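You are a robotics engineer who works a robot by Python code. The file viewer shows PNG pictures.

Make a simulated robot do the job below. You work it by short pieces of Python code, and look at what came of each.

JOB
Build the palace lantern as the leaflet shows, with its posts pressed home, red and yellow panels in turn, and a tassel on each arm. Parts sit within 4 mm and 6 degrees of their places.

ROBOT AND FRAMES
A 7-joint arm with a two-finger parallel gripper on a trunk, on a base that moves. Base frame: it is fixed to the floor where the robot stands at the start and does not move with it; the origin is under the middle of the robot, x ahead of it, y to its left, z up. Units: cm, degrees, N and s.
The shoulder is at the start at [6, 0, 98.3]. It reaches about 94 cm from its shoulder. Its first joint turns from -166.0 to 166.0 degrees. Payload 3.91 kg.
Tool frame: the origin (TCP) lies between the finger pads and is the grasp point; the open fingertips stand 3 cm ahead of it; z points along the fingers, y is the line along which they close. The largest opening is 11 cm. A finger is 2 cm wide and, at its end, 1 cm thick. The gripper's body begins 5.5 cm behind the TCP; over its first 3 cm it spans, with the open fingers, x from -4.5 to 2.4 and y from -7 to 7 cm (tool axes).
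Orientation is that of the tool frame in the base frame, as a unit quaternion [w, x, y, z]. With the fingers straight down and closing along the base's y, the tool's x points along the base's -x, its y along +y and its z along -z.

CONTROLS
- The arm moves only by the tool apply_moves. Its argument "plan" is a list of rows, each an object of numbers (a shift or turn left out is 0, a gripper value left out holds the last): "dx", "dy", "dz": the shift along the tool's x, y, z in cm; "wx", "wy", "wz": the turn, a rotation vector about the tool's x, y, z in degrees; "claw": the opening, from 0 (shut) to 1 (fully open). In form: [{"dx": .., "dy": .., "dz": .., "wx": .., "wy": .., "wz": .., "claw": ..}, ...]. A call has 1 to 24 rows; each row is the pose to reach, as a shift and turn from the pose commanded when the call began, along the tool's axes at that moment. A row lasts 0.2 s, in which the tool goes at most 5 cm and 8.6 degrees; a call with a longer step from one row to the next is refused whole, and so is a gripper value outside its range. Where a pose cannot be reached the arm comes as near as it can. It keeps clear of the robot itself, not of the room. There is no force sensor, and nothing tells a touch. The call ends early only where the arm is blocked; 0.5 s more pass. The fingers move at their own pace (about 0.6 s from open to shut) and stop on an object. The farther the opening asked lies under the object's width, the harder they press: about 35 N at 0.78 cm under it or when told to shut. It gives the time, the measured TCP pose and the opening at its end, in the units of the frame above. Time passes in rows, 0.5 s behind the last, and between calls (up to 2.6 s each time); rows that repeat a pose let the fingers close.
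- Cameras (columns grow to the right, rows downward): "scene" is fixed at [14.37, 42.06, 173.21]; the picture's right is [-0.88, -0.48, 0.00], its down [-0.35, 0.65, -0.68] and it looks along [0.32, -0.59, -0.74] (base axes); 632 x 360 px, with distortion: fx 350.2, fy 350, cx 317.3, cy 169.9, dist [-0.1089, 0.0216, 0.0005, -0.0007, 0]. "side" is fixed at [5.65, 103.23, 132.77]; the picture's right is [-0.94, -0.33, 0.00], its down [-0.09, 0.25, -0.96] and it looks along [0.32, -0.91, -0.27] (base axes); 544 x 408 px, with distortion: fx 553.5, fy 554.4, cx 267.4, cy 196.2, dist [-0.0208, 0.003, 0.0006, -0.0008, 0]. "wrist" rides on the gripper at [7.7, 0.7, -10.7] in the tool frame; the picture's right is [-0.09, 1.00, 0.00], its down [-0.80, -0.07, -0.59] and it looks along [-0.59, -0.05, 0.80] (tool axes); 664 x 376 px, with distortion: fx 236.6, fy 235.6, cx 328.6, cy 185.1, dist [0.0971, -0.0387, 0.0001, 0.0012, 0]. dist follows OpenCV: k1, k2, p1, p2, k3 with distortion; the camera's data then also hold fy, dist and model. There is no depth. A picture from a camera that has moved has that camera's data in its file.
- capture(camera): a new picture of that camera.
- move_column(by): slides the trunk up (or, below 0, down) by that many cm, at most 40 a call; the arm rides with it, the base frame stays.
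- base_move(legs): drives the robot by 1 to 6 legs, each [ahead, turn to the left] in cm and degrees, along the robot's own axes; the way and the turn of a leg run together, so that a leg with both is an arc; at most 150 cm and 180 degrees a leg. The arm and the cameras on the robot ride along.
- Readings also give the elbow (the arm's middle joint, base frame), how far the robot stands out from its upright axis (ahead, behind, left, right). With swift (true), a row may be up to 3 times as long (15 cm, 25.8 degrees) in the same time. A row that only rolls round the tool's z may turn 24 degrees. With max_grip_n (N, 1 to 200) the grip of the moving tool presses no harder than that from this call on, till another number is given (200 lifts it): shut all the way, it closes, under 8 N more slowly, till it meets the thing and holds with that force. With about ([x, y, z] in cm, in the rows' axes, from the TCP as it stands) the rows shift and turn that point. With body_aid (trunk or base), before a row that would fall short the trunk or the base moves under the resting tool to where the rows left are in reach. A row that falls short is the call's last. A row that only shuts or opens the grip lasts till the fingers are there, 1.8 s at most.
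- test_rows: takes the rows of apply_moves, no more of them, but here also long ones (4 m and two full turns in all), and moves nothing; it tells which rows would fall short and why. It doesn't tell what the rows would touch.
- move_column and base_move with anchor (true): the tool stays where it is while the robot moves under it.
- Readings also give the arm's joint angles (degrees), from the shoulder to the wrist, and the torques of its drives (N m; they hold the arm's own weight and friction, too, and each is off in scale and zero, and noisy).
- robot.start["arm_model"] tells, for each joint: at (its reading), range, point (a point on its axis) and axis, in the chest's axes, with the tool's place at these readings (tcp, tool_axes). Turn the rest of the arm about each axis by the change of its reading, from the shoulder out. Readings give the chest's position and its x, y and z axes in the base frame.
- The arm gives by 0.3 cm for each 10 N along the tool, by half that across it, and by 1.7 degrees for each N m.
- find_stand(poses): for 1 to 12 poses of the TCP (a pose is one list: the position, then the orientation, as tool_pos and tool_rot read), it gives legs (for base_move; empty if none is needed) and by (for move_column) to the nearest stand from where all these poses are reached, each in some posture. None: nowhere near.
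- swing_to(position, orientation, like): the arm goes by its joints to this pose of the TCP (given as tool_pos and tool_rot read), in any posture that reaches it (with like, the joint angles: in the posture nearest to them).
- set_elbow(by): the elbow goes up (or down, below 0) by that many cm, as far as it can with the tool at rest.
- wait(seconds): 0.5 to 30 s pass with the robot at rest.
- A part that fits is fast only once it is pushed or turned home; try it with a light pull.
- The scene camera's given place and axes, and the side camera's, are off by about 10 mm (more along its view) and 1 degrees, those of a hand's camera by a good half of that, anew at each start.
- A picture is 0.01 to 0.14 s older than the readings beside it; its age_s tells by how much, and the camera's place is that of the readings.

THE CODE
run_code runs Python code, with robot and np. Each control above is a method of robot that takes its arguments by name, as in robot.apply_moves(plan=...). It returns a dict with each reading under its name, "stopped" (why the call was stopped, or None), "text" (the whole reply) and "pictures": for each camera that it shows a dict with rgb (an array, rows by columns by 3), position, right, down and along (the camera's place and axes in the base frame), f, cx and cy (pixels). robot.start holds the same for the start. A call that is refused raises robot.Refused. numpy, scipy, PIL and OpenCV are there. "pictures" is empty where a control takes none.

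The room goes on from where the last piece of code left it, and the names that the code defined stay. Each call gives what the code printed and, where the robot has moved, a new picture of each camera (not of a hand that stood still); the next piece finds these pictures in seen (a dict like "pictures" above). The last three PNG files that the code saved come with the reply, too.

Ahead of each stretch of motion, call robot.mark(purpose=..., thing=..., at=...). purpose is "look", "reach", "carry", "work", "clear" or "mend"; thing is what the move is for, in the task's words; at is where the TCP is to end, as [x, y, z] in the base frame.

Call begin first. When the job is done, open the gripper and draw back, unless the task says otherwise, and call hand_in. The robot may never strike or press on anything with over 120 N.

Request:
begin()

```text
The code runs in /workdir/runs/start0.
time_s: 0.0
tool_pos: [1.73, -41.96, 110.62]
tool_rot: [-0.001, 0.0, 1.0, 0.001]
opening: 11.02
joint angles: [98.2, 5.2, 2.6, 98.5, -0.3, 76.3, -95.6]
joint torques: [0.37, -13.23, 0.14, -7.51, 0.04, -0.09, 0.05]
elbow: [4.99, -7.38, 135.77]
trunk travel left (down, up): [-42.8, 18.2]
robot x, y, heading: [0.19, -0.19, -0.1]
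stands out: [25.0, 25.0, 25.8, 48.9]
chest position: [-0.03, 0.13, 98.38]
chest axes: [[1.0, 0.0, 0.0], [0.0, 1.0, 0.0], [0.0, 0.0, 1.0]]
at 0 s; pictures: scene, wrist, side
```

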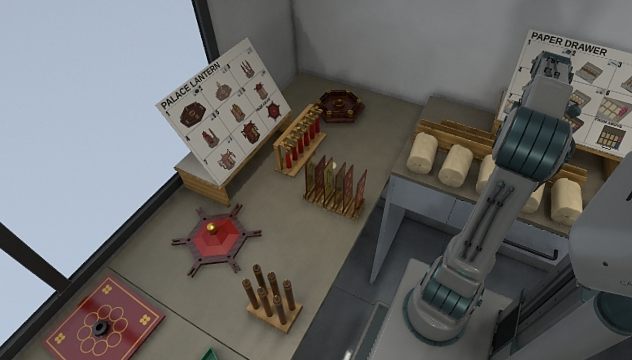

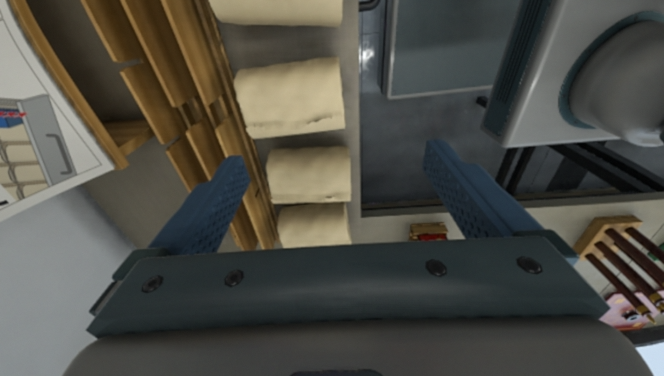

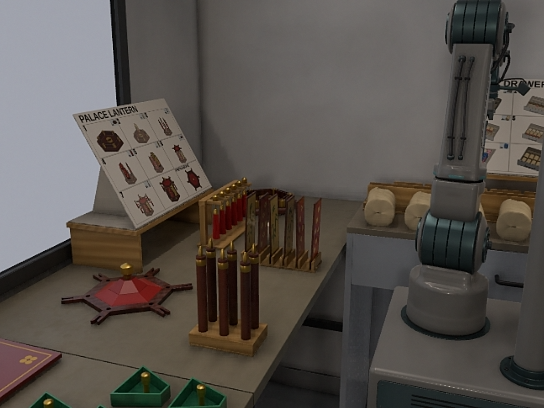

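```python
import cv2, os, json
from PIL import Image
print(os.getcwd())
s=robot.start
print({k:(v if k!='pictures' else None) for k,v in s.items()})
for n,p in s['pictures'].items():
    print(n,{k:v for k,v in p.items() if k!='rgb'})
def crop(p,x0,y0,x1,y1,sc,fn):
    im=p['rgb'] if isinstance(p,dict) else p
    c=im[y0:y1,x0:x1]
    c=cv2.resize(c,None,fx=sc,fy=sc,interpolation=cv2.INTER_CUBIC)
    Image.fromarray(c).save(fn)
P0=s['pictures']
crop(P0['scene'],145,25,305,205,6,'a.png')
crop(P0['side'],65,90,225,240,7,'b.png')
crop(P0['scene'],0,0,632,360,2.5,'c.png')
```

```text
/workdir/runs/start0
{'stopped': None, 'text': 'time_s: 0.0\ntool_pos: [1.73, -41.96, 110.62]\ntool_rot: [-0.001, 0.0, 1.0, 0.001]\nopening: 11.02\njoint angles: [98.2, 5.2, 2.6, 98.5, -0.3, 76.3, -95.6]\njoint torques: [0.37, -13.23, 0.14, -7.51, 0.04, -0.09, 0.05]\nelbow: [4.99, -7.38, 135.77]\ntrunk travel left (down, up): [-42.8, 18.2]\nrobot x, y, heading: [0.19, -0.19, -0.1]\nstands out: [25.0, 25.0, 25.8, 48.9]\nchest position: [-0.03, 0.13, 98.38]\nchest axes: [[1.0, 0.0, 0.0], [0.0, 1.0, 0.0], [0.0, 0.0, 1.0]]', 'time_s': 0.0, 'tool_pos': [1.73, -41.96, 110.62], 'tool_rot': [-0.001, 0.0, 1.0, 0.001], 'opening': 11.02, 'joint angles': [98.2, 5.2, 2.6, 98.5, -0.3, 76.3, -95.6], 'joint torques': [0.37, -13.23, 0.14, -7.51, 0.04, -0.09, 0.05], 'elbow': [4.99, -7.38, 135.77], 'trunk travel left (down, up)': [-42.8, 18.2], 'robot x, y, heading': [0.19, -0.19, -0.1], 'stands out': [25.0, 25.0, 25.8, 48.9], 'chest position': [-0.03, 0.13, 98.38], 'chest axes': [[1.0, 0.0, 0.0], [0.0, 1.0, 0.0], [0.0, 0.0, 1.0]], 'pictures': None, 'arm_model': {'at': [98.24, 5.22, 2.61, 98.48, -0.32, 76.32, -95.57], 'range': [[-164.0, 164.0], [-84.0, 118.0], [-147.0, 147.0], [2.0, 147.0], [-164.0, 164.0], [-115.0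, 115.0], [-172.0, 172.0]], 'point': [[6.0, 0.0, -15.99], [6.0, 0.0, 0.01], [5.85, -1.02, 11.36], [5.14, -7.16, 37.51], [3.98, -18.88, 38.53], [1.72, -41.89, 32.9], [1.71, -41.89, 25.9]], 'axis': [[0.0, 0.0, -1.0], [0.9897, -0.1434, 0.0], [-0.013, -0.0899, 0.9959], [0.9951, -0.0984, 0.0041], [-0.0947, -0.967, -0.2366], [0.9953, -0.0971, -0.0012], [-0.0012, 0.0002, -1.0]], 'slides': [False, False, False, False, False, False, False], 'tcp': [1.7, -41.89, 12.4], 'tool_axes': [[-1.0, 0.0, 0.0012], [0.0, 1.0, 0.0002], [-0.0012, 0.0002, -1.0]]}}
scene {'position': array([ 14.37,  42.06, 173.21]), 'right': array([-0.8784, -0.478 ,  0.    ]), 'down': array([-0.3519,  0.6466, -0.6768]), 'along': array([ 0.3235, -0.5945, -0.7362]), 'f': 350.2, 'cx': 317.3, 'cy': 169.9, 'fy': 350.0, 'dist': array([-0.1089,  0.0216,  0.0005, -0.0007,  0.    ]), 'model': 'radial', 'age_s': 0.02}
wrist {'position': array([ -5.93, -41.3 , 121.46]), 'right': array([ 0.0885,  0.9961, -0.0011]), 'down': array([ 0.8013, -0.0705,  0.5941]), 'along': array([ 0.5917, -0.0535, -0.8043]), 'f': 236.6, 'cx': 328.6, 'cy': 185.1, 'fy': 235.6, 'dist': array([ 0.0971, -0.0387,  0.0001,  0.0012,  0.    ]), 'model': 'radial', 'age_s': 0.045}
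side {'position': array([  5.65, 103.23, 132.77]), 'right': array([-0.9434, -0.3316,  0.    ]), 'down': array([-0.0881,  0.2506, -0.9641]), 'along': array([ 0.3197, -0.9095, -0.2656]), 'f': 553.5, 'cx': 267.4, 'cy': 196.2, 'fy': 554.4, 'dist': array([-0.0208,  0.003 ,  0.0006, -0.0008,  0.    ]), 'model': 'radial', 'age_s': 0.039}
at 0 s; pictures: a.png, b.png, c.png
```

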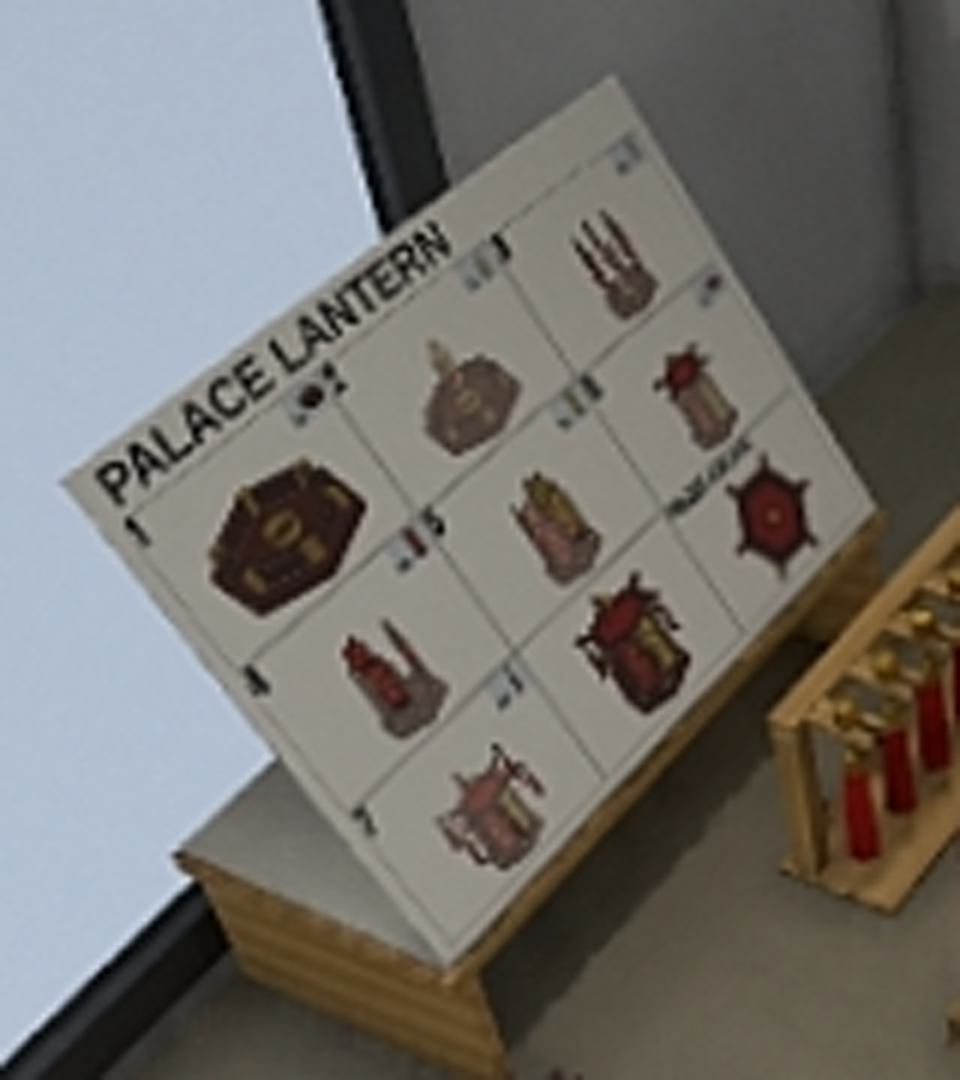

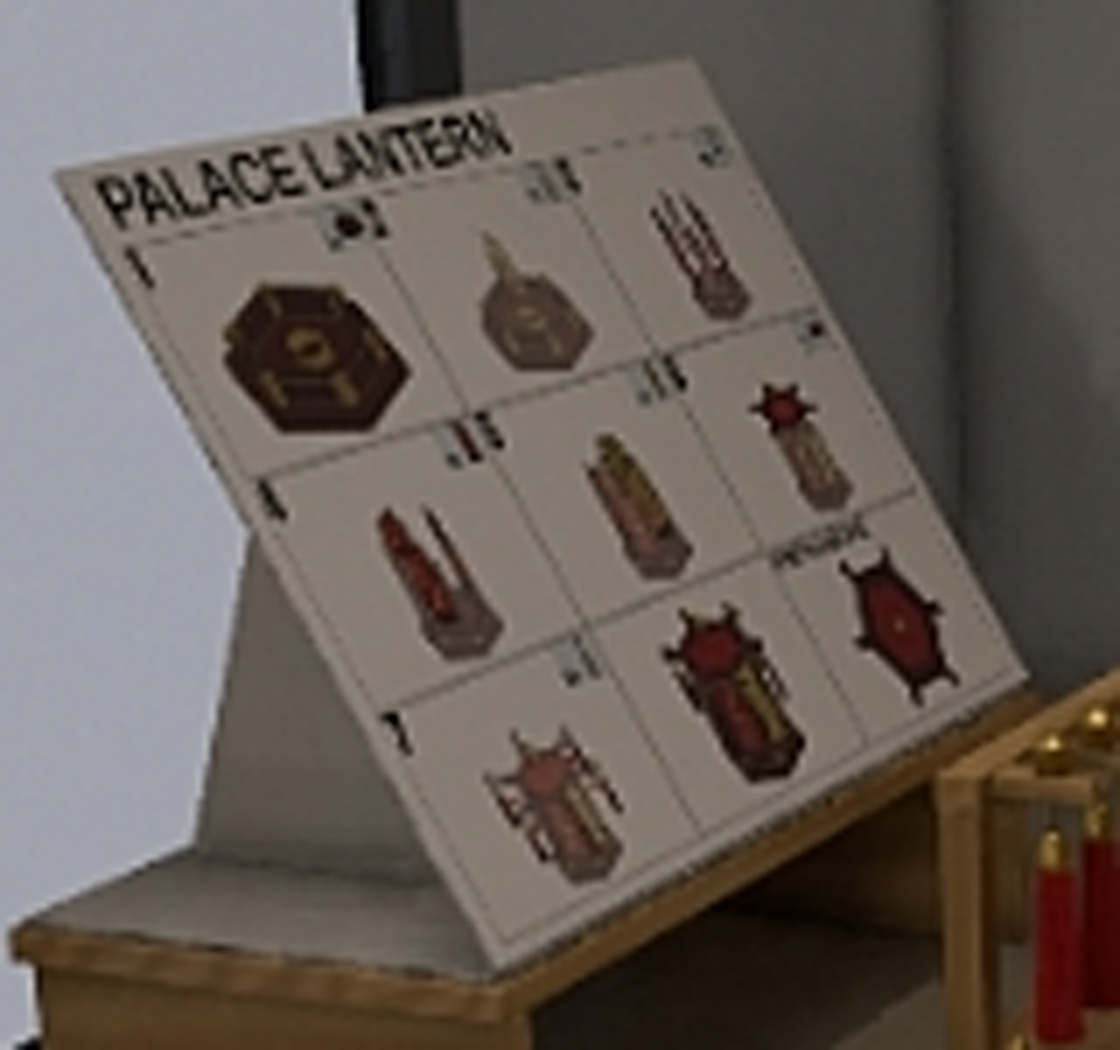

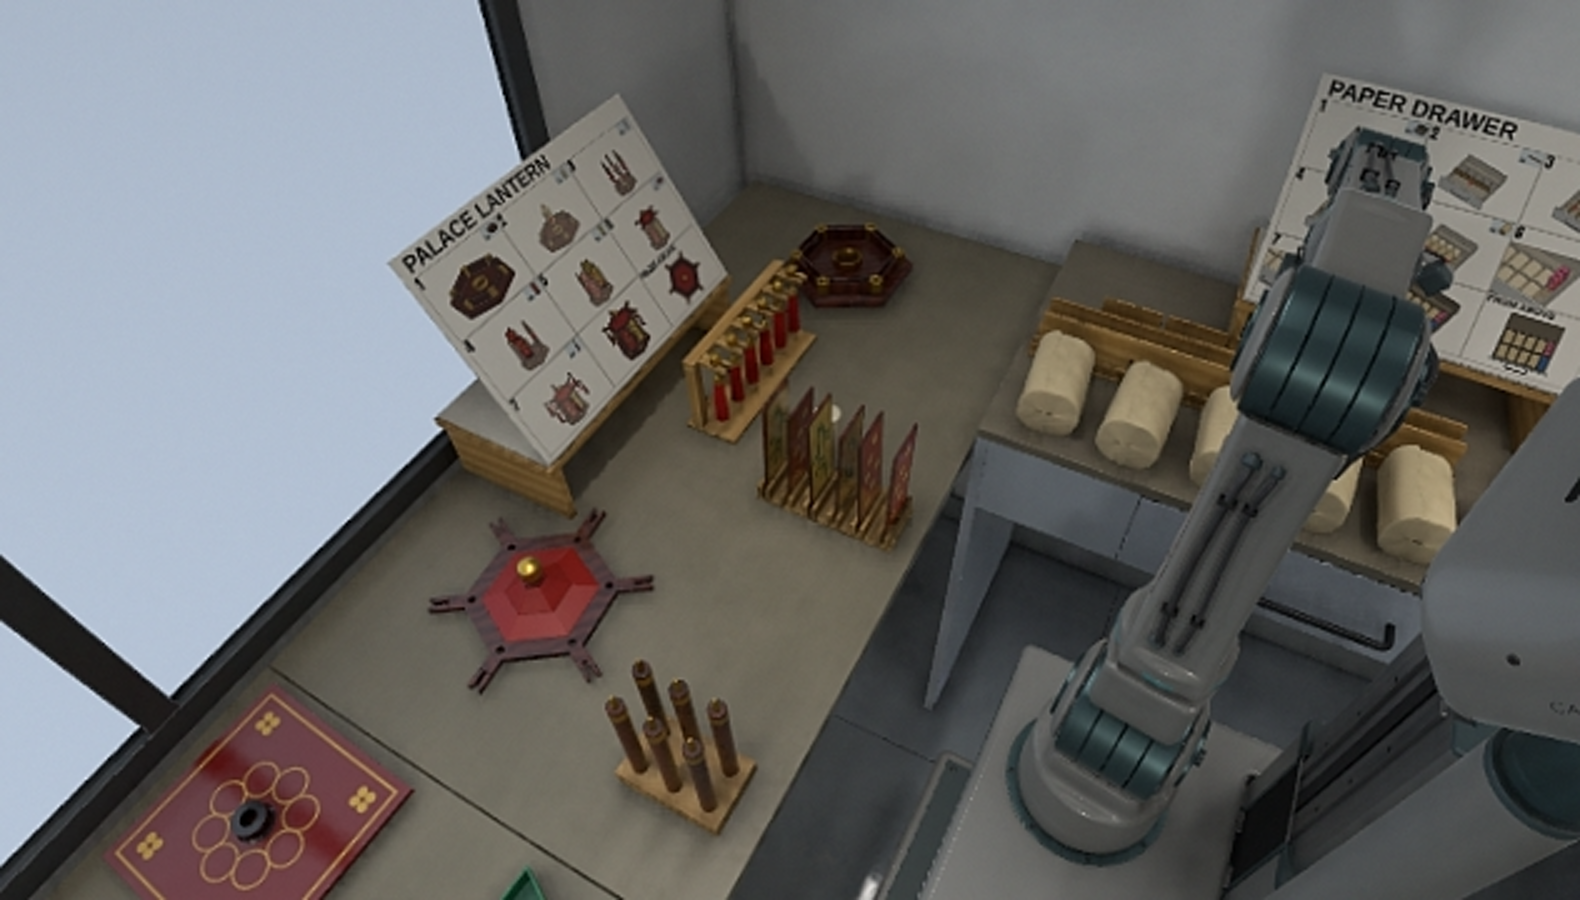

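```python
def avg(cam,n=8):
    ps=[robot.capture(camera=cam)['pictures'][cam] for _ in range(n)]
    p=dict(ps[-1]); p['rgb']=np.clip(np.mean([q['rgb'].astype(float) for q in ps],0),0,255).astype(np.uint8); return p
S0=avg('scene'); D0=avg('side')
def crop(p,x0,y0,x1,y1,sc,fn,gam=0.7,grid=10):
    im=p['rgb'] if isinstance(p,dict) else p
    c=im[y0:y1,x0:x1]
    c=cv2.resize(c,None,fx=sc,fy=sc,interpolation=cv2.INTER_CUBIC)
    c=(255*(c/255.)**gam).astype(np.uint8).copy()
    if grid:
        for x in range((x0+grid-1)//grid*grid,x1,grid):
            X=int((x-x0+0.5)*sc); cv2.line(c,(X,0),(X,8),(0,255,255),1); 
            if (x//grid)%2==0 or sc*grid>50: cv2.putText(c,str(x),(X-12,20),0,0.4,(0,255,255),1)
        for y in range((y0+grid-1)//grid*grid,y1,grid):
            Y=int((y-y0+0.5)*sc); cv2.line(c,(0,Y),(8,Y),(0,255,255),1); cv2.putText(c,str(y),(10,Y+4),0,0.4,(0,255,255),1)
    Image.fromarray(c).save(fn); return c
crop(S0,260,80,380,230,8,'a.png')
crop(D0,180,165,335,285,8,'b.png')
crop(D0,50,230,280,370,6,'c.png')
print(robot.capture(camera='scene')['text'])
```

```text
taken
at 0 s; pictures: a.png, b.png, c.png
```

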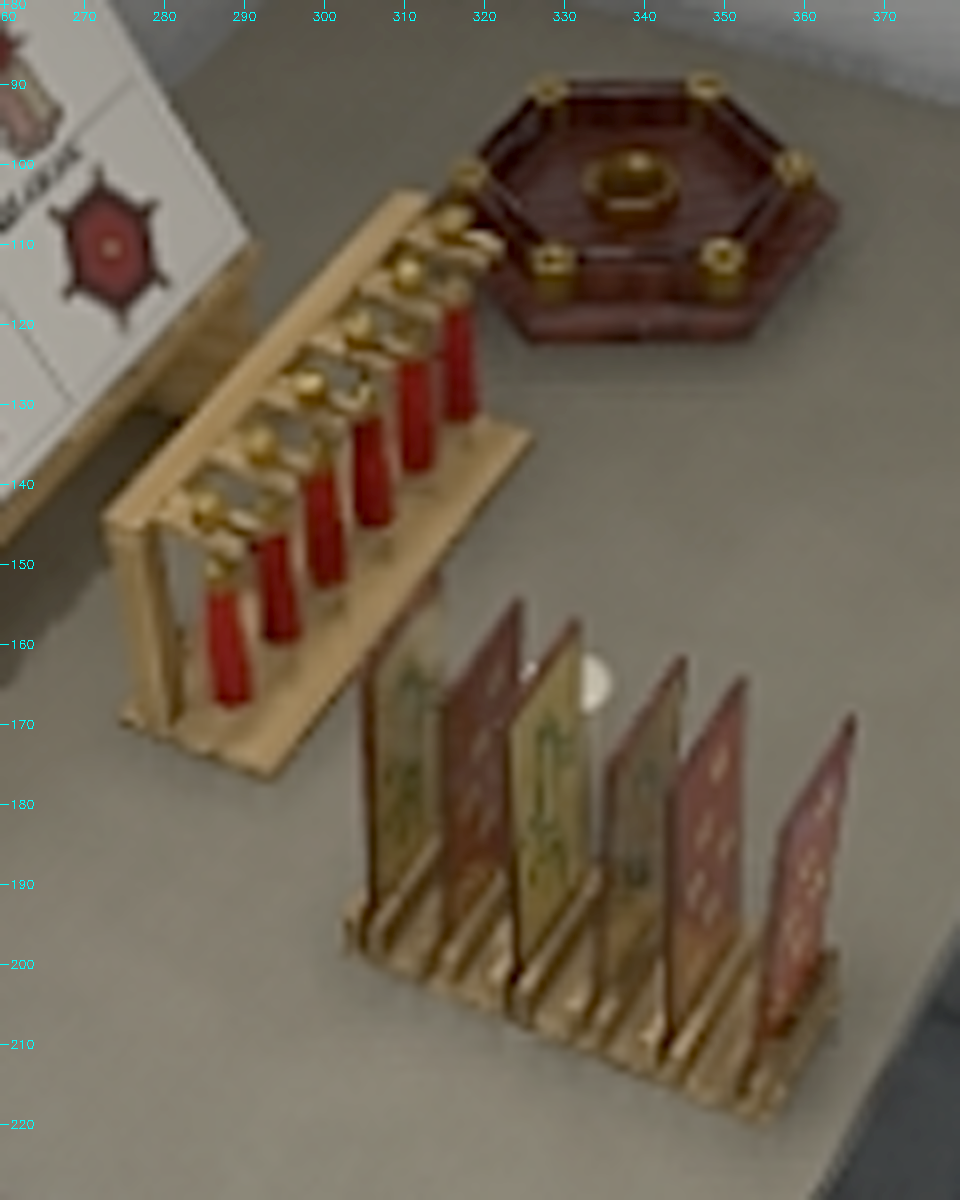

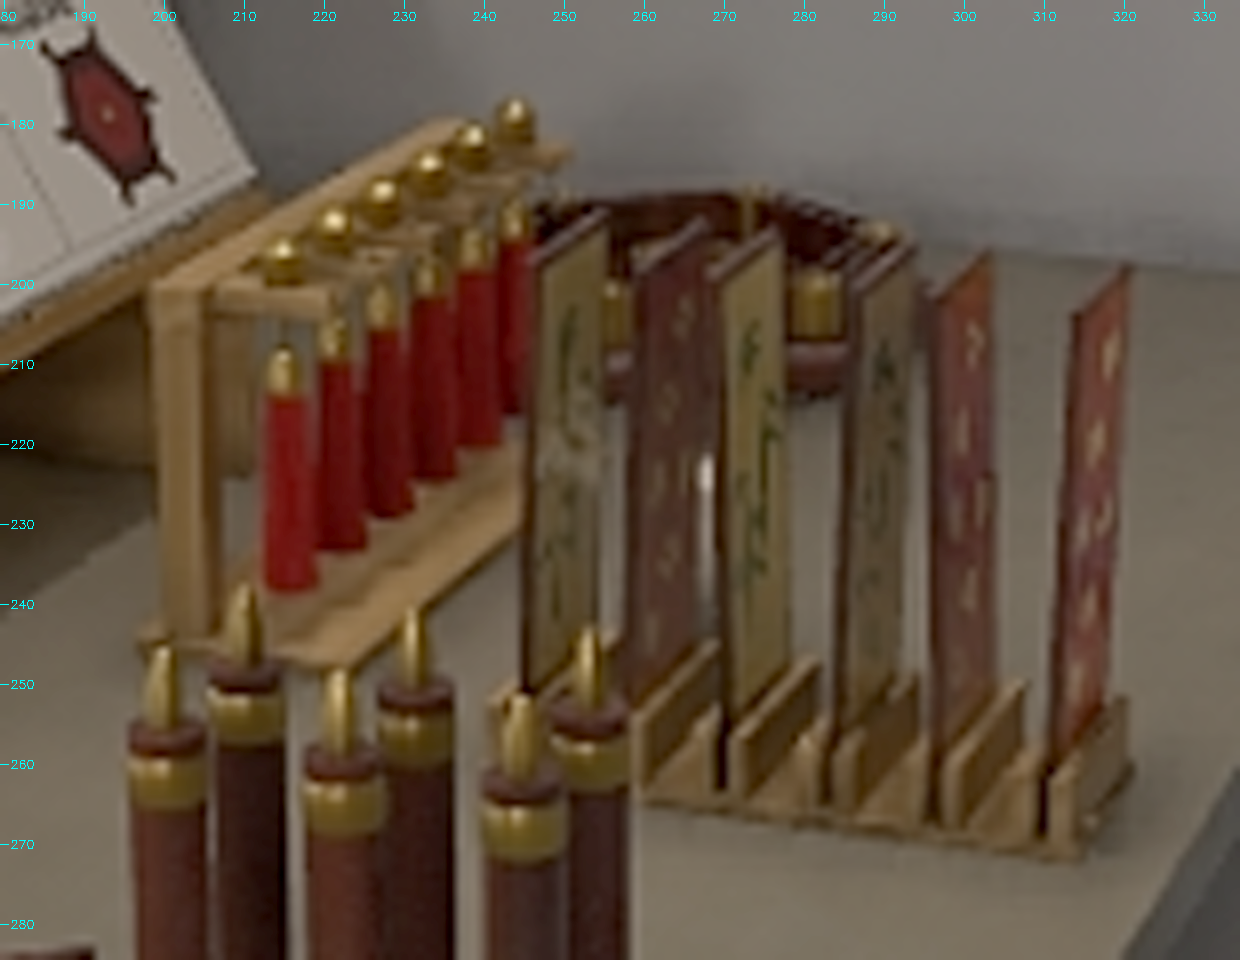

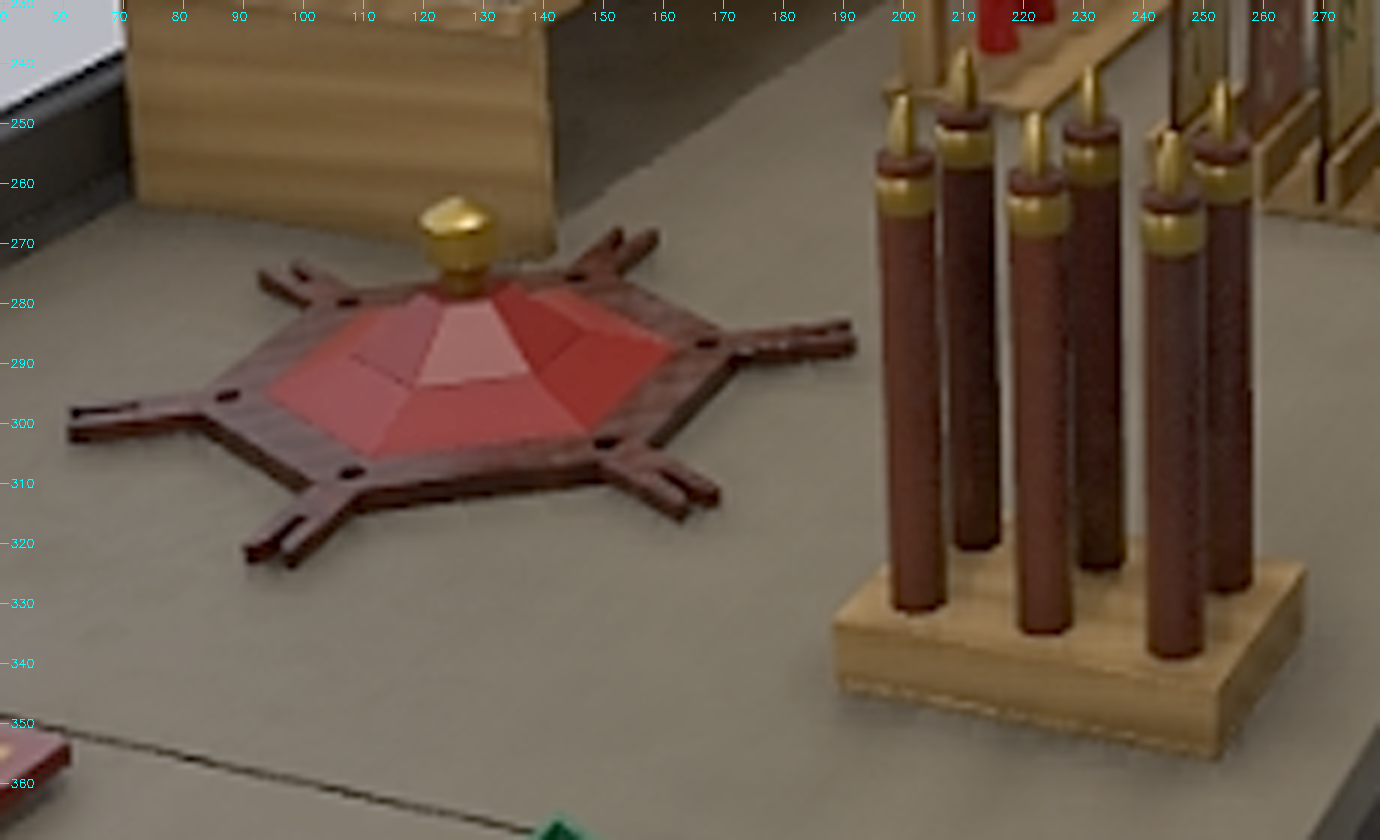

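```python
from scipy.spatial.transform import Rotation as Rot
from scipy.optimize import least_squares
np.set_printoptions(precision=2,suppress=True,linewidth=160)
def K(p): return np.array([[p['f'],0,p['cx']],[0,p['fy'],p['cy']],[0,0,1.]])
def RC(p): return np.array([p['right'],p['down'],p['along']],float)
def proj(p,X):
    X=np.atleast_2d(np.array(X,float)); c=(X-p['position'])@RC(p).T
    x=c[:,0]/c[:,2]; y=c[:,1]/c[:,2]; r2=x*x+y*y; k1,k2,p1,p2,k3=p['dist']
    f=1+k1*r2+k2*r2*r2+k3*r2**3
    xd=x*f+2*p1*x*y+p2*(r2+2*x*x); yd=y*f+p1*(r2+2*y*y)+2*p2*x*y
    return np.c_[p['f']*xd+p['cx'],p['fy']*yd+p['cy']]
def ray(p,uv):
    uv=np.atleast_2d(np.array(uv,float))
    n=cv2.undistortPointsIter(uv.reshape(-1,1,2),K(p),np.array(p['dist'],float),None,None,(cv2.TERM_CRITERIA_COUNT|cv2.TERM_CRITERIA_EPS,100,1e-10)).reshape(-1,2)
    d=np.c_[n,np.ones(len(n))]@RC(p); return d/np.linalg.norm(d,axis=1,keepdims=True)
def onz(p,uv,z):
    d=ray(p,uv); t=(z-p['position'][2])/d[:,2]; return p['position']+d*t[:,None]
def tri(obs):
    A=np.zeros((3,3)); b=np.zeros(3)
    for p,uv in obs:
        d=ray(p,uv)[0]; M=np.eye(3)-np.outer(d,d); A+=M; b+=M@p['position']
    X=np.linalg.solve(A,b)
    return X,[ (proj(p,X)[0]-uv).round(1).tolist() for p,uv in obs]
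crop(S0,165,190,315,345,7,'a.png')
crop(S0,300,80,375,130,16,'b.png',grid=5)
```

```text
at 0 s; pictures: a.png, b.png
```

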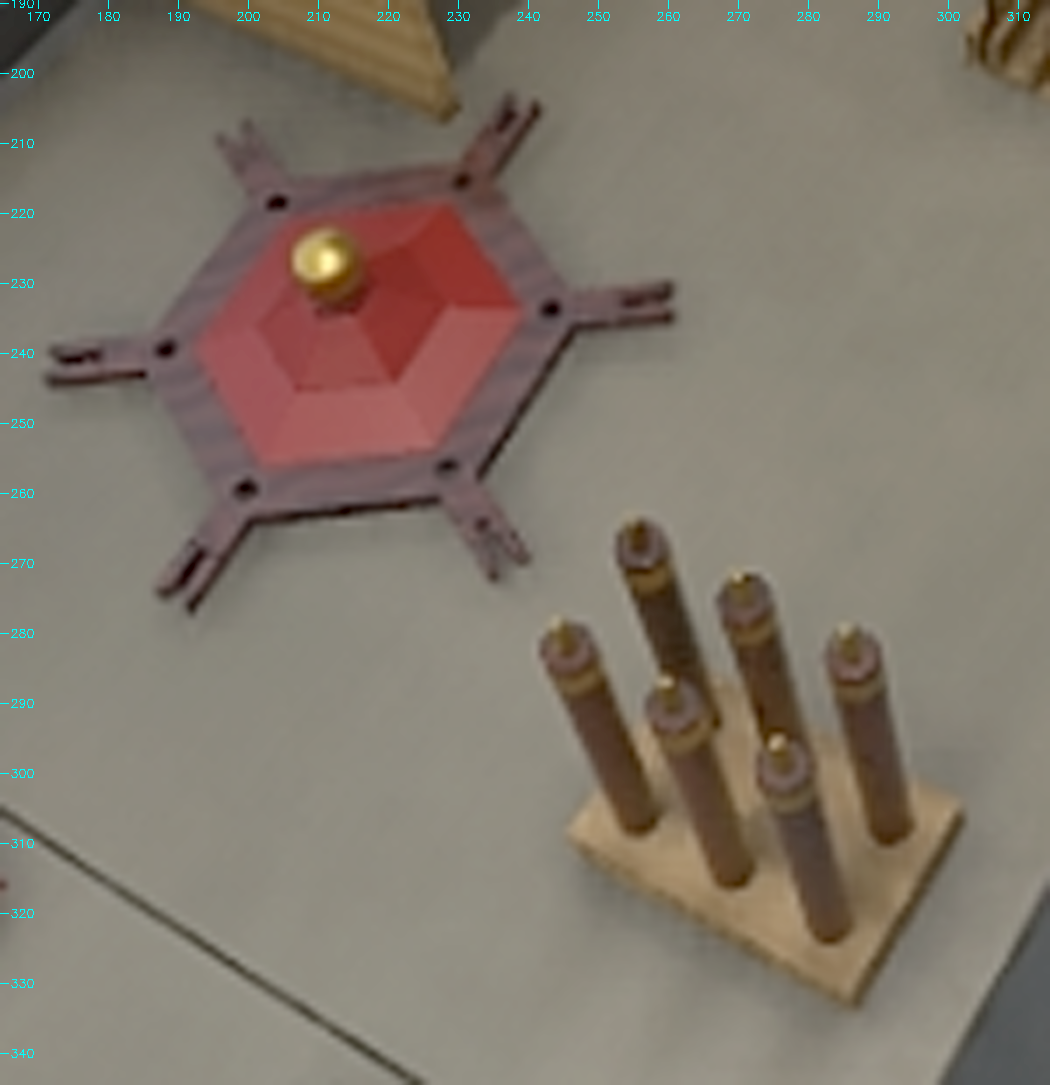

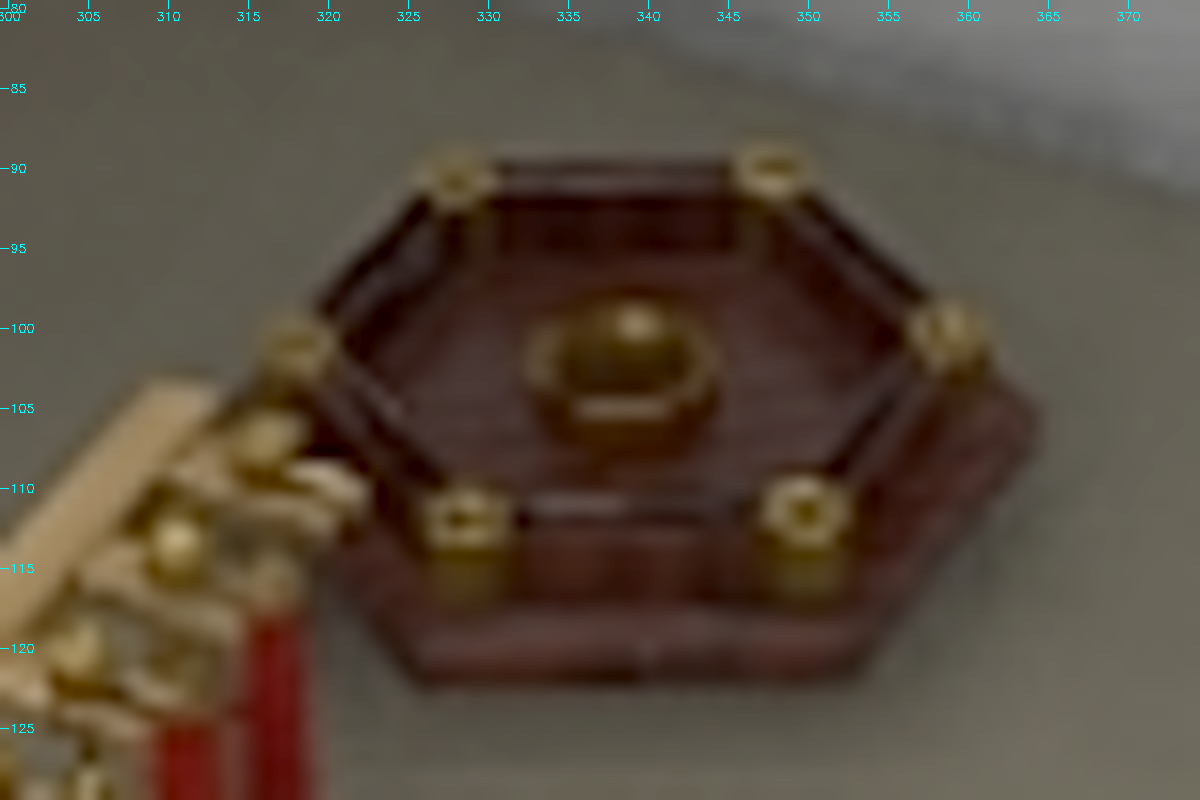

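```python
def cs(x0,y0,sc): return lambda X,Y:(x0+X/sc-0.5,y0+Y/sc-0.5)
a=cs(165,190,7); c=cs(50,230,6); b=cs(180,165,8); a1=cs(260,80,8); b1=cs(300,80,16)
pts={
'hole0':(a(277,202),c(347,301)),'hole1':(a(462,181),c(575,277)),'hole2':(a(551,308),c(707,343)),
'hole3':(a(448,466),c(605,442)),'hole4':(a(246,488),c(351,472)),'hole5':(a(166,349),c(228,396)),
'knob':(a(326,262),c(459,222)),
'pA':(a(561,623),c(901,92)),'pB':(a(667,680),c(1033,112)),'pC':(a(777,739),c(1169,132)),
'pD':(a(639,523),c(963,50)),'pE':(a(740,576),c(1090,65)),'pF':(a(847,629),c(1221,80)),
'rack1':(a(566,833),c(834,620)),'rack2':(a(853,995),c(1217,683)),'rack3':(a(963,808),c(1305,566)),
't0':(a1(208,510),b(284,262)),'t1':(a1(260,447),b(336,230)),'t2':(a1(310,387),b(384,200)),'t3':(a1(357,330),b(429,173)),'t4':(a1(407,273),b(473,146)),'t5':(a1(452,227),b(516,119)),
'tb0':(a1(232,703),b(292,588)),
'p5far':(a1(852,714),b(1128,265)),'p5near':(a1(780,828),b(1076,316)),
'p4far':(a1(746,677),b(989,254)),'p4near':(a1(670,795),b(931,297)),
'p3far':(a1(683,655),b(912,243)),'p3near':(a1(607,768),b(846,288)),
'p2far':(a1(577,619),b(777,227)),'p2near':(a1(508,730),b(714,272)),
'p1far':(a1(519,597),b(704,217)),'p1near':(a1(443,708),b(638,262)),
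'p0far':(a1(437,570),b(604,211)),'p0near':(a1(367,660),b(534,258)),
'prk':(a1(765,1122),b(1079,856)),
'trk':(a1(272,775),b(337,668)),
'trktop':(a1(105,518),b(151,287)),
'sockNR':(b1(806,511),b(818,275)),'sockR':(b1(950,333),b(879,229)),'sockFR':(b1(771,168),b(752,190)),
}
W={}
for k,(u,v) in pts.items():
    X,e=tri([(S0,u),(D0,v)]); W[k]=X; print(k,X,e)
```

```text
hole0 [78.97  3.25 79.6 ] [[-3.7, -1.0], [5.1, 1.6]]
hole1 [72.1  -2.05 79.48] [[-3.5, -1.0], [4.9, 1.4]]
hole2 [64.23  1.54 79.44] [[-3.6, -1.0], [5.0, 1.3]]
hole3 [63.38 10.24 79.53] [[-3.9, -1.0], [5.6, 1.5]]
hole4 [70.28 15.46 79.64] [[-4.0, -1.0], [5.7, 1.7]]
hole5 [78.04 11.92 79.65] [[-3.8, -0.9], [5.3, 1.7]]
knob [70.99  7.08 85.53] [[-3.9, -1.0], [5.3, 1.6]]
pA [46.92 19.3  97.93] [[-4.3, -1.1], [5.5, 1.4]]
pB [42.74 19.17 97.82] [[-4.1, -1.1], [5.4, 1.2]]
pC [38.52 19.07 97.73] [[-4.0, -1.1], [5.2, 1.0]]
pD [46.86 14.99 97.81] [[-4.3, -1.2], [5.6, 1.4]]
pE [42.7  14.94 97.85] [[-4.1, -1.1], [5.3, 1.1]]
pF [38.52 14.81 97.86] [[-3.9, -1.1], [5.1, 1.0]]
rack1 [48.81 21.13 81.08] [[-4.0, -1.0], [5.9, 1.3]]
rack2 [36.11 21.01 81.36] [[-4.6, -1.3], [6.7, 1.1]]
rack3 [36.21 12.88 81.05] [[-4.4, -1.2], [6.3, 1.0]]
t0 [ 66.13 -28.7   92.42] [[-2.6, -0.8], [3.3, 0.9]]
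t1 [ 66.24 -33.17  92.4 ] [[-2.4, -0.7], [3.1, 0.8]]
t2 [ 66.38 -37.67  92.37] [[-2.3, -0.7], [2.9, 0.7]]
t3 [ 66.57 -42.19  92.26] [[-2.2, -0.7], [2.8, 0.7]]
t4 [ 66.75 -47.03  92.12] [[-2.3, -0.7], [2.9, 0.7]]
t5 [ 66.5  -50.87  92.31] [[-2.3, -0.7], [2.9, 0.7]]
tb0 [ 65.86 -28.52  80.8 ] [[-3.0, -0.8], [3.9, 0.9]]
p5far [ 36.72 -28.21  95.3 ] [[-2.9, -0.7], [3.5, 0.4]]
p5near [ 36.72 -21.58  95.44] [[-2.8, -0.7], [3.5, 0.4]]
p4far [ 41.16 -28.08  95.26] [[-3.0, -0.8], [3.7, 0.5]]
p4near [ 40.93 -20.79  95.82] [[-3.1, -0.8], [3.9, 0.5]]
p3far [ 43.69 -27.83  95.45] [[-2.9, -0.8], [3.5, 0.5]]
p3near [ 43.62 -20.88  95.8 ] [[-3.3, -0.9], [4.1, 0.6]]
p2far [ 48.1  -27.43  95.66] [[-2.8, -0.8], [3.5, 0.6]]
p2near [ 47.75 -20.7   95.94] [[-3.4, -0.9], [4.3, 0.7]]
p1far [ 50.57 -27.31  95.79] [[-2.8, -0.8], [3.4, 0.6]]
p1near [ 50.24 -20.41  96.1 ] [[-3.1, -0.9], [3.8, 0.7]]
p0far [ 54.08 -27.19  95.71] [[-2.4, -0.7], [3.0, 0.6]]
p0near [ 54.26 -21.72  95.51] [[-2.8, -0.8], [3.5, 0.8]]
prk [ 35.74 -20.82  78.36] [[-3.3, -0.9], [4.5, 0.5]]
trk [ 63.37 -27.22  78.61] [[-3.6, -1.0], [4.9, 1.0]]
trktop [ 70.26 -26.89  91.61] [[-2.6, -0.8], [3.3, 0.9]]
sockNR [ 59.15 -66.58  82.65] [[-2.4, -0.6], [3.1, 0.5]]
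sockR [ 59.33 -76.16  82.18] [[-2.6, -0.6], [3.3, 0.5]]
sockFR [ 66.95 -81.12  82.05] [[-2.4, -0.6], [3.0, 0.5]]
at 0 s; pictures: none, as the robot has not moved
```

```python
crop(S0,330,80,632,360,4,'a.png',gam=0.55,grid=20)
crop(D0,230,170,544,408,4,'b.png',gam=0.55,grid=20)
crop(P0['wrist'],330,0,664,330,3.5.__int__(),'c.png',gam=0.55,grid=20)
def Rdown(yaw=0,tilt=0,tdir=0):
    # fingers down; yaw about world z; then lean the fingers by tilt toward heading tdir
    R=Rot.from_euler('z',yaw,degrees=True)*Rot.from_matrix(np.array([[-1,0,0],[0,1,0],[0,0,-1.]]))
    t=np.radians(tdir); ax=np.array([np.sin(t),-np.cos(t),0])
    return Rot.from_rotvec(ax*np.radians(tilt))*R
def q(R): x=R.as_quat(); return [float(x[3]),float(x[0]),float(x[1]),float(x[2])]
def fromq(w): return Rot.from_quat([w[1],w[2],w[3],w[0]])
print(Rdown(0,30,0).as_matrix())
for tilt in (0,20,30,45,60):
    for P in ([66.8,-71.5,82],[62,-64,82]):
        r=robot.find_stand(poses=[P+q(Rdown(-50,tilt,-50))]); print(tilt,P,r['text'])
```

```text
[[-0.87  0.    0.5 ]
 [ 0.    1.    0.  ]
 [-0.5   0.   -0.87]]
0 [66.8, -71.5, 82] legs: None
by: None
0 [62, -64, 82] legs: [[0.0, -14.0], [30.92, 0.0], [0.0, -1.0]]
by: -10.0
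20 [66.8, -71.5, 82] legs: [[0.0, -14.0], [30.92, 0.0], [0.0, -1.0]]
by: -10.0
20 [62, -64, 82] legs: [[0.0, -14.0], [30.92, 0.0], [0.0, 14.0]]
by: -10.0
30 [66.8, -71.5, 82] legs: [[0.0, -14.0], [30.92, 0.0], [0.0, -1.0]]
by: -10.0
30 [62, -64, 82] legs: [[0.0, -63.4], [16.77, 0.0], [0.0, 48.4]]
by: 0.0
45 [66.8, -71.5, 82] legs: [[0.0, -14.0], [30.92, 0.0], [0.0, 14.0]]
by: -10.0
45 [62, -64, 82] legs: [[0.0, -45.0], [10.61, 0.0], [0.0, 45.0]]
by: 0.0
60 [66.8, -71.5, 82] legs: [[0.0, -18.4], [23.72, 0.0], [0.0, 18.4]]
by: -10.0
60 [62, -64, 82] legs: [[0.0, -45.0], [10.61, 0.0], [0.0, 45.0]]
by: 0.0
at 0 s; pictures: scene, wrist, side, a.png, b.png, c.png
```

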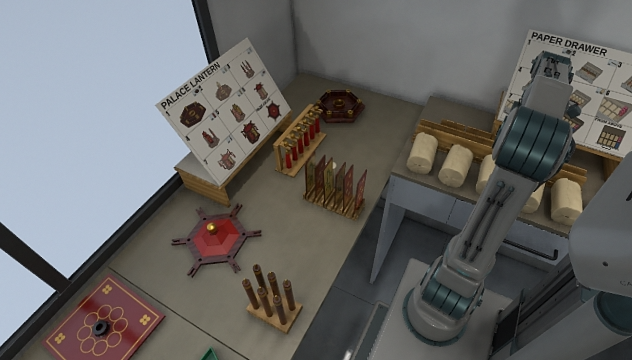

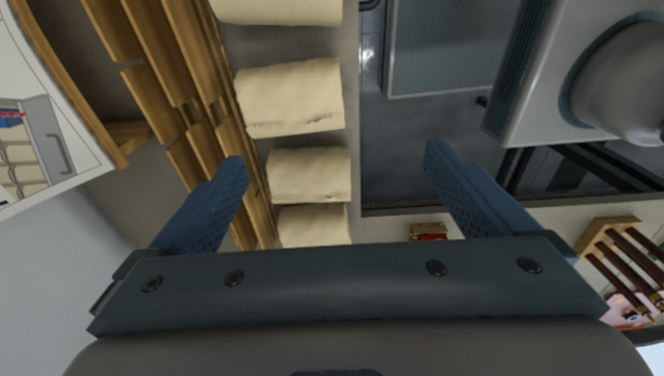

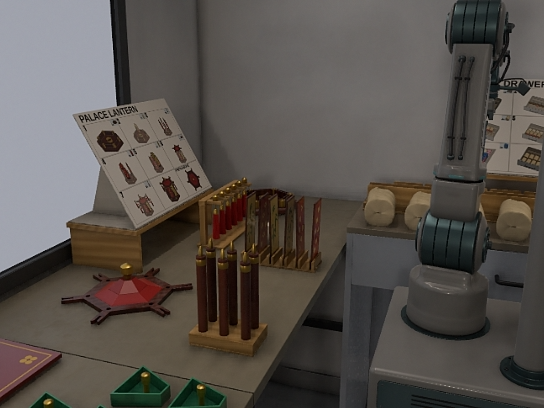

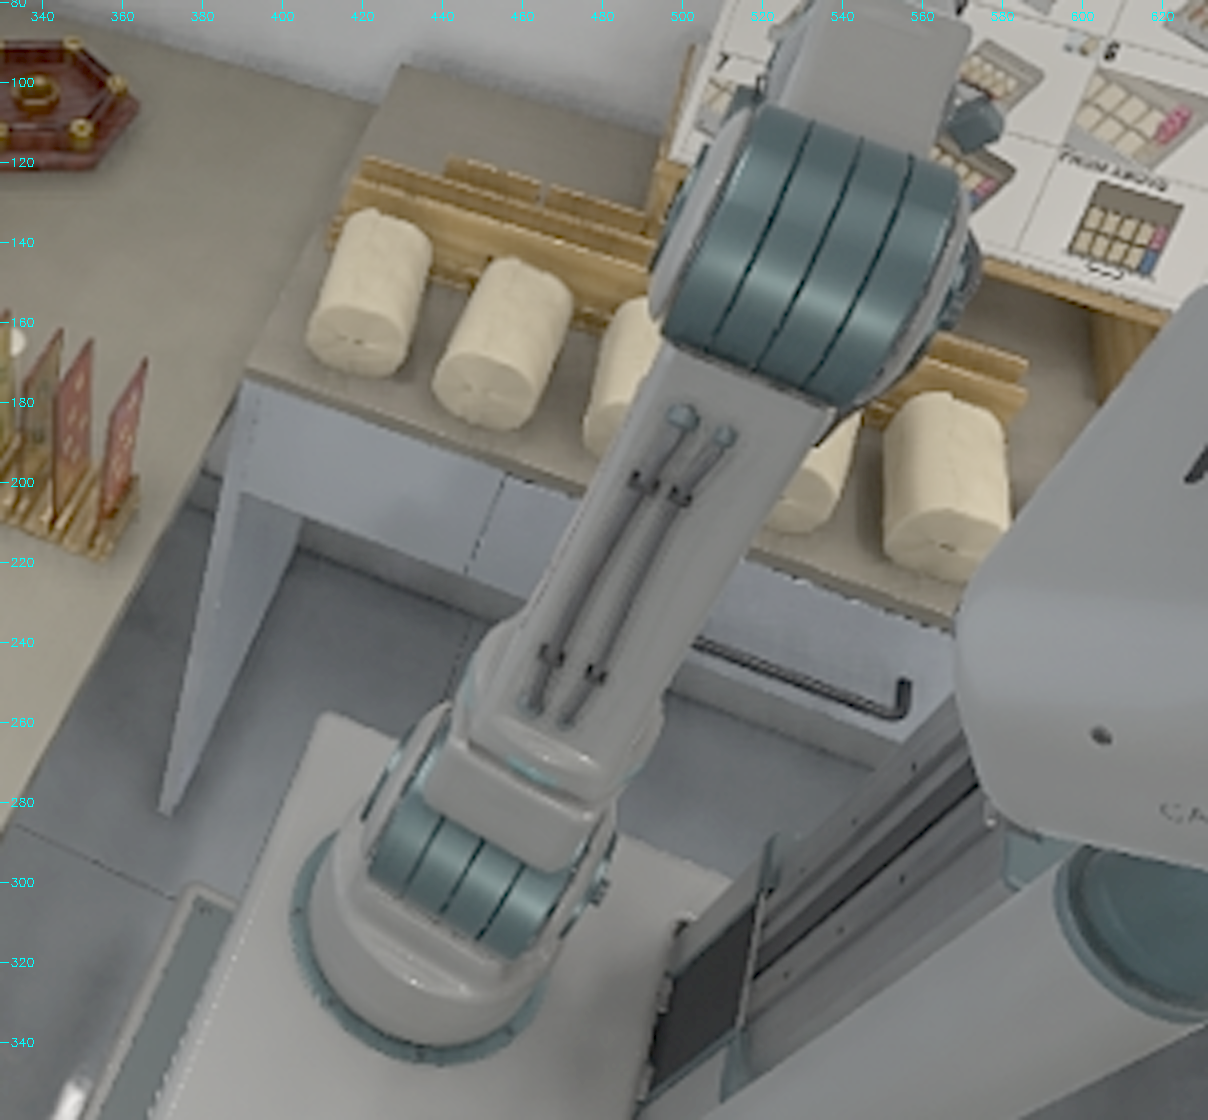

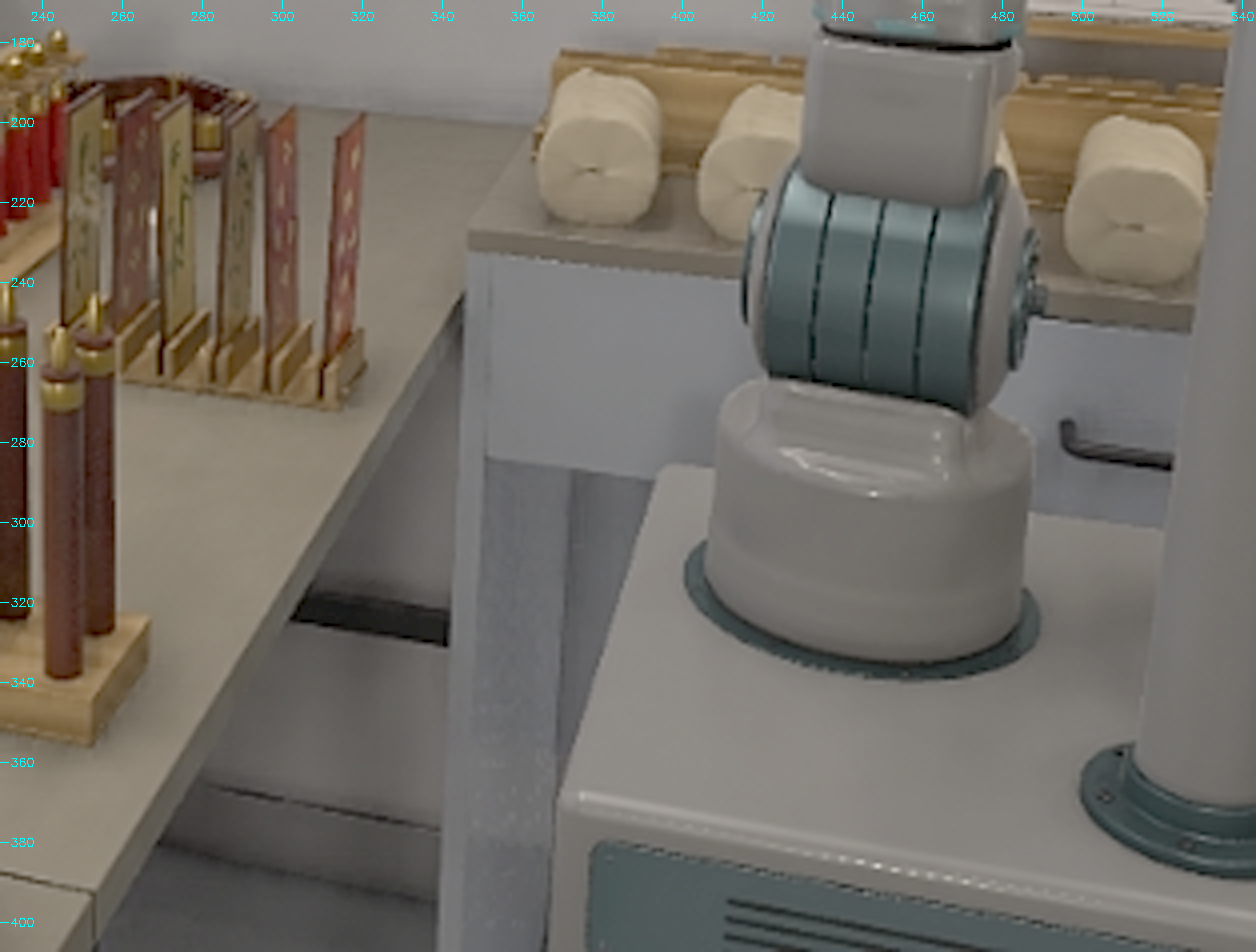

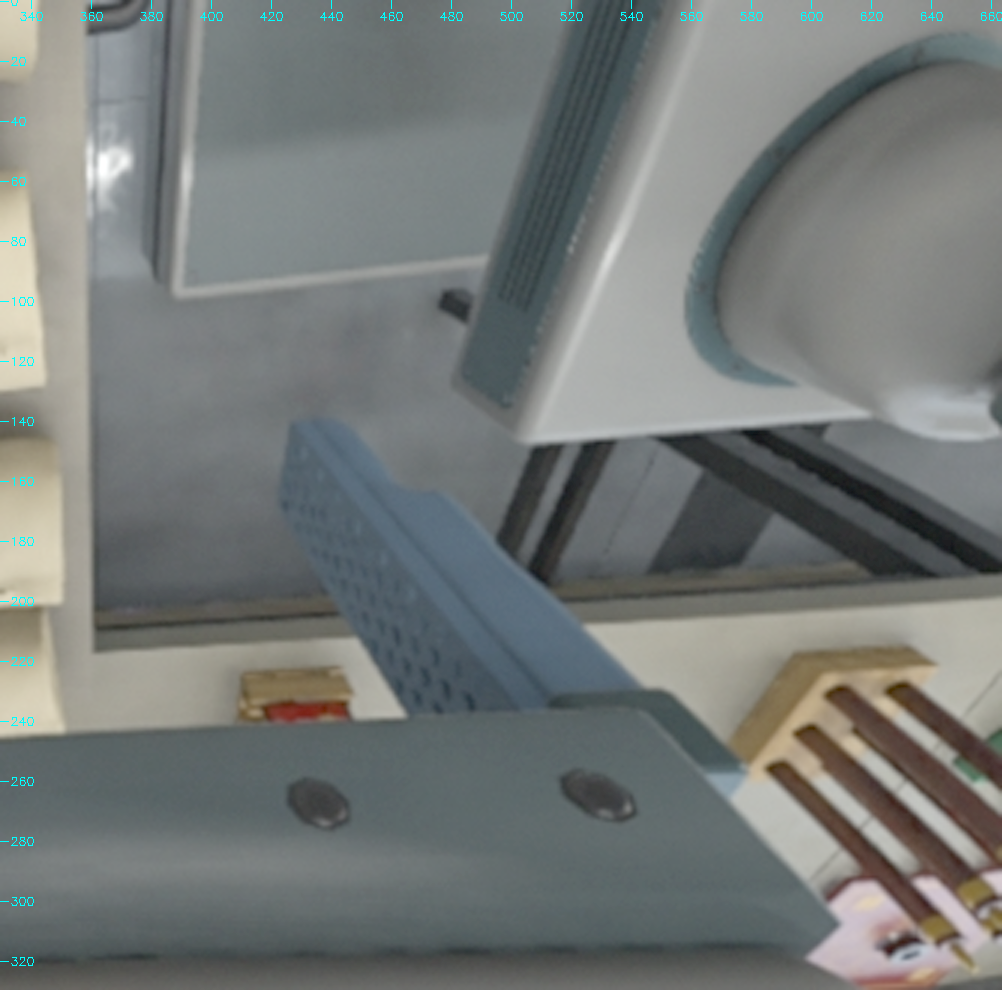

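```python
A=cs(330,80,4); B=cs(230,170,4); C=cs(330,0,3); W0=P0['wrist']
print('desk corner',tri([(S0,A(243,370)),(D0,B(468,232))]))
print('deck FR',tri([(S0,A(322,714)),(D0,B(663,468)),(W0,C(518,438))]))
print('deck FR scene+wrist',tri([(S0,A(322,714)),(W0,C(518,438))]))
print('deck FL',onz(D0,B(562,797),82.3), onz(S0,A(322,714),82.3), onz(W0,C(518,438),82.3))
print('deck bottom',tri([(W0,C(452,385)),(W0,C(452,385))]) if 0 else '')
print('leg foot',onz(S0,A(165,812),0), onz(S0,A(300,545),0))
print('base FR', [onz(S0,A(190,885),z) for z in (10,20,25,30)],[onz(W0,C(175,295),z) for z in (10,20,25,30)])
for z in (77,78,79):
  print('table edge',z,onz(S0,[A(243,385),A(0,845),(297,345)],z),onz(D0,[B(463,295),B(95,895)],z),onz(W0,[C(95,652),C(1000,597)],z))
print('desk edge',onz(W0,[C(95,652),C(85,30)],85))
print('wall',onz(S0,[(300,74),(422,104)],78.3), 'window',onz(S0,[(184,183),(109,267)],78.3))
print('candle',[onz(S0,a1(588,683),z) for z in (84,86,88)], tri([(S0,a1(588,683)),(D0,b(706,462))]))
print('leaflet',tri([(S0,(247,38)),(D0,(163.5,98))]),tri([(S0,(155,105)),(D0,(72.5,114))]),tri([(S0,(219,186)),(D0,(135.5,228.5))]),tri([(S0,(291,110)),(D0,(212,186.5))]))
```

```text
desk corner (array([ 32.06, -41.17,  83.81]), [[-3.1, -0.7], [4.0, 0.2]])
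deck FR (array([ 15.7 , -13.04,  82.02]), [[-6.1, 0.1], [3.3, -4.8], [-0.8, -6.6]])
deck FR scene+wrist (array([ 15.04, -13.44,  83.65]), [[-2.4, -2.8], [3.7, -5.7]])
deck FL [[16.06 23.66 82.3 ]] [[ 14.13 -13.73  82.3 ]] [[ 16.87 -12.67  82.3 ]]
deck bottom 
leg foot [[ 27.53 -40.78   0.  ]] [[ 26.18 -89.94   0.  ]]
base FR [array([[ 20.43, -28.78,  10.  ]]), array([[ 20.06, -24.44,  20.  ]]), array([[ 19.87, -22.27,  25.  ]]), array([[ 19.68, -20.1 ,  30.  ]])] [array([[ 29.21, -17.61,  10.  ]]), array([[ 26.06, -19.74,  20.  ]]), array([[ 24.48, -20.8 ,  25.  ]]), array([[ 22.9 , -21.86,  30.  ]])]
table edge 77 [[ 31.57 -45.94  77.  ]
 [ 31.12   3.96  77.  ]
 [ 31.66  21.32  77.  ]] [[ 34.45 -46.83  77.  ]
 [ 34.26  28.88  77.  ]] [[ 37.71 -36.79  77.  ]
 [ 37.36  32.1   77.  ]]
table edge 78 [[ 31.39 -45.02  78.  ]
 [ 30.94   4.35  78.  ]
 [ 31.48  21.53  78.  ]] [[ 33.93 -44.14  78.  ]
 [ 33.75  30.21  78.  ]] [[ 36.73 -36.89  78.  ]
 [ 36.39  30.44  78.  ]]
table edge 79 [[ 31.21 -44.11  79.  ]
 [ 30.77   4.75  79.  ]
 [ 31.3   21.75  79.  ]] [[ 33.42 -41.45  79.  ]
 [ 33.24  31.55  79.  ]] [[ 35.74 -36.99  79.  ]
 [ 35.41  28.79  79.  ]]
desk edge [[ 29.86 -37.6   85.  ]
 [ -5.1  -37.9   85.  ]]
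wall [[ 94.66 -87.48  78.3 ]
 [ 33.8  -92.92  78.3 ]] window [[95.3  -5.93 78.3 ]
 [92.55 30.96 78.3 ]]
candle [array([[ 49.88, -34.72,  84.  ]]), array([[ 49.08, -32.99,  86.  ]]), array([[ 48.29, -31.27,  88.  ]])] (array([ 51.31, -33.05,  85.52]), [[-5.7, -1.4], [7.4, 1.0]])
leaflet (array([ 91.2 , -46.74, 116.62]), [[-1.8, -0.7], [2.0, 0.9]]) (array([ 90.56,  -3.52, 116.73]), [[-2.5, -0.9], [2.7, 1.5]]) (array([75.59, -4.18, 90.19]), [[-3.1, -0.9], [4.0, 1.4]]) (array([ 75.93, -47.86,  89.92]), [[-2.4, -0.7], [3.1, 0.8]])
at 0 s; pictures: none, as the robot has not moved
```

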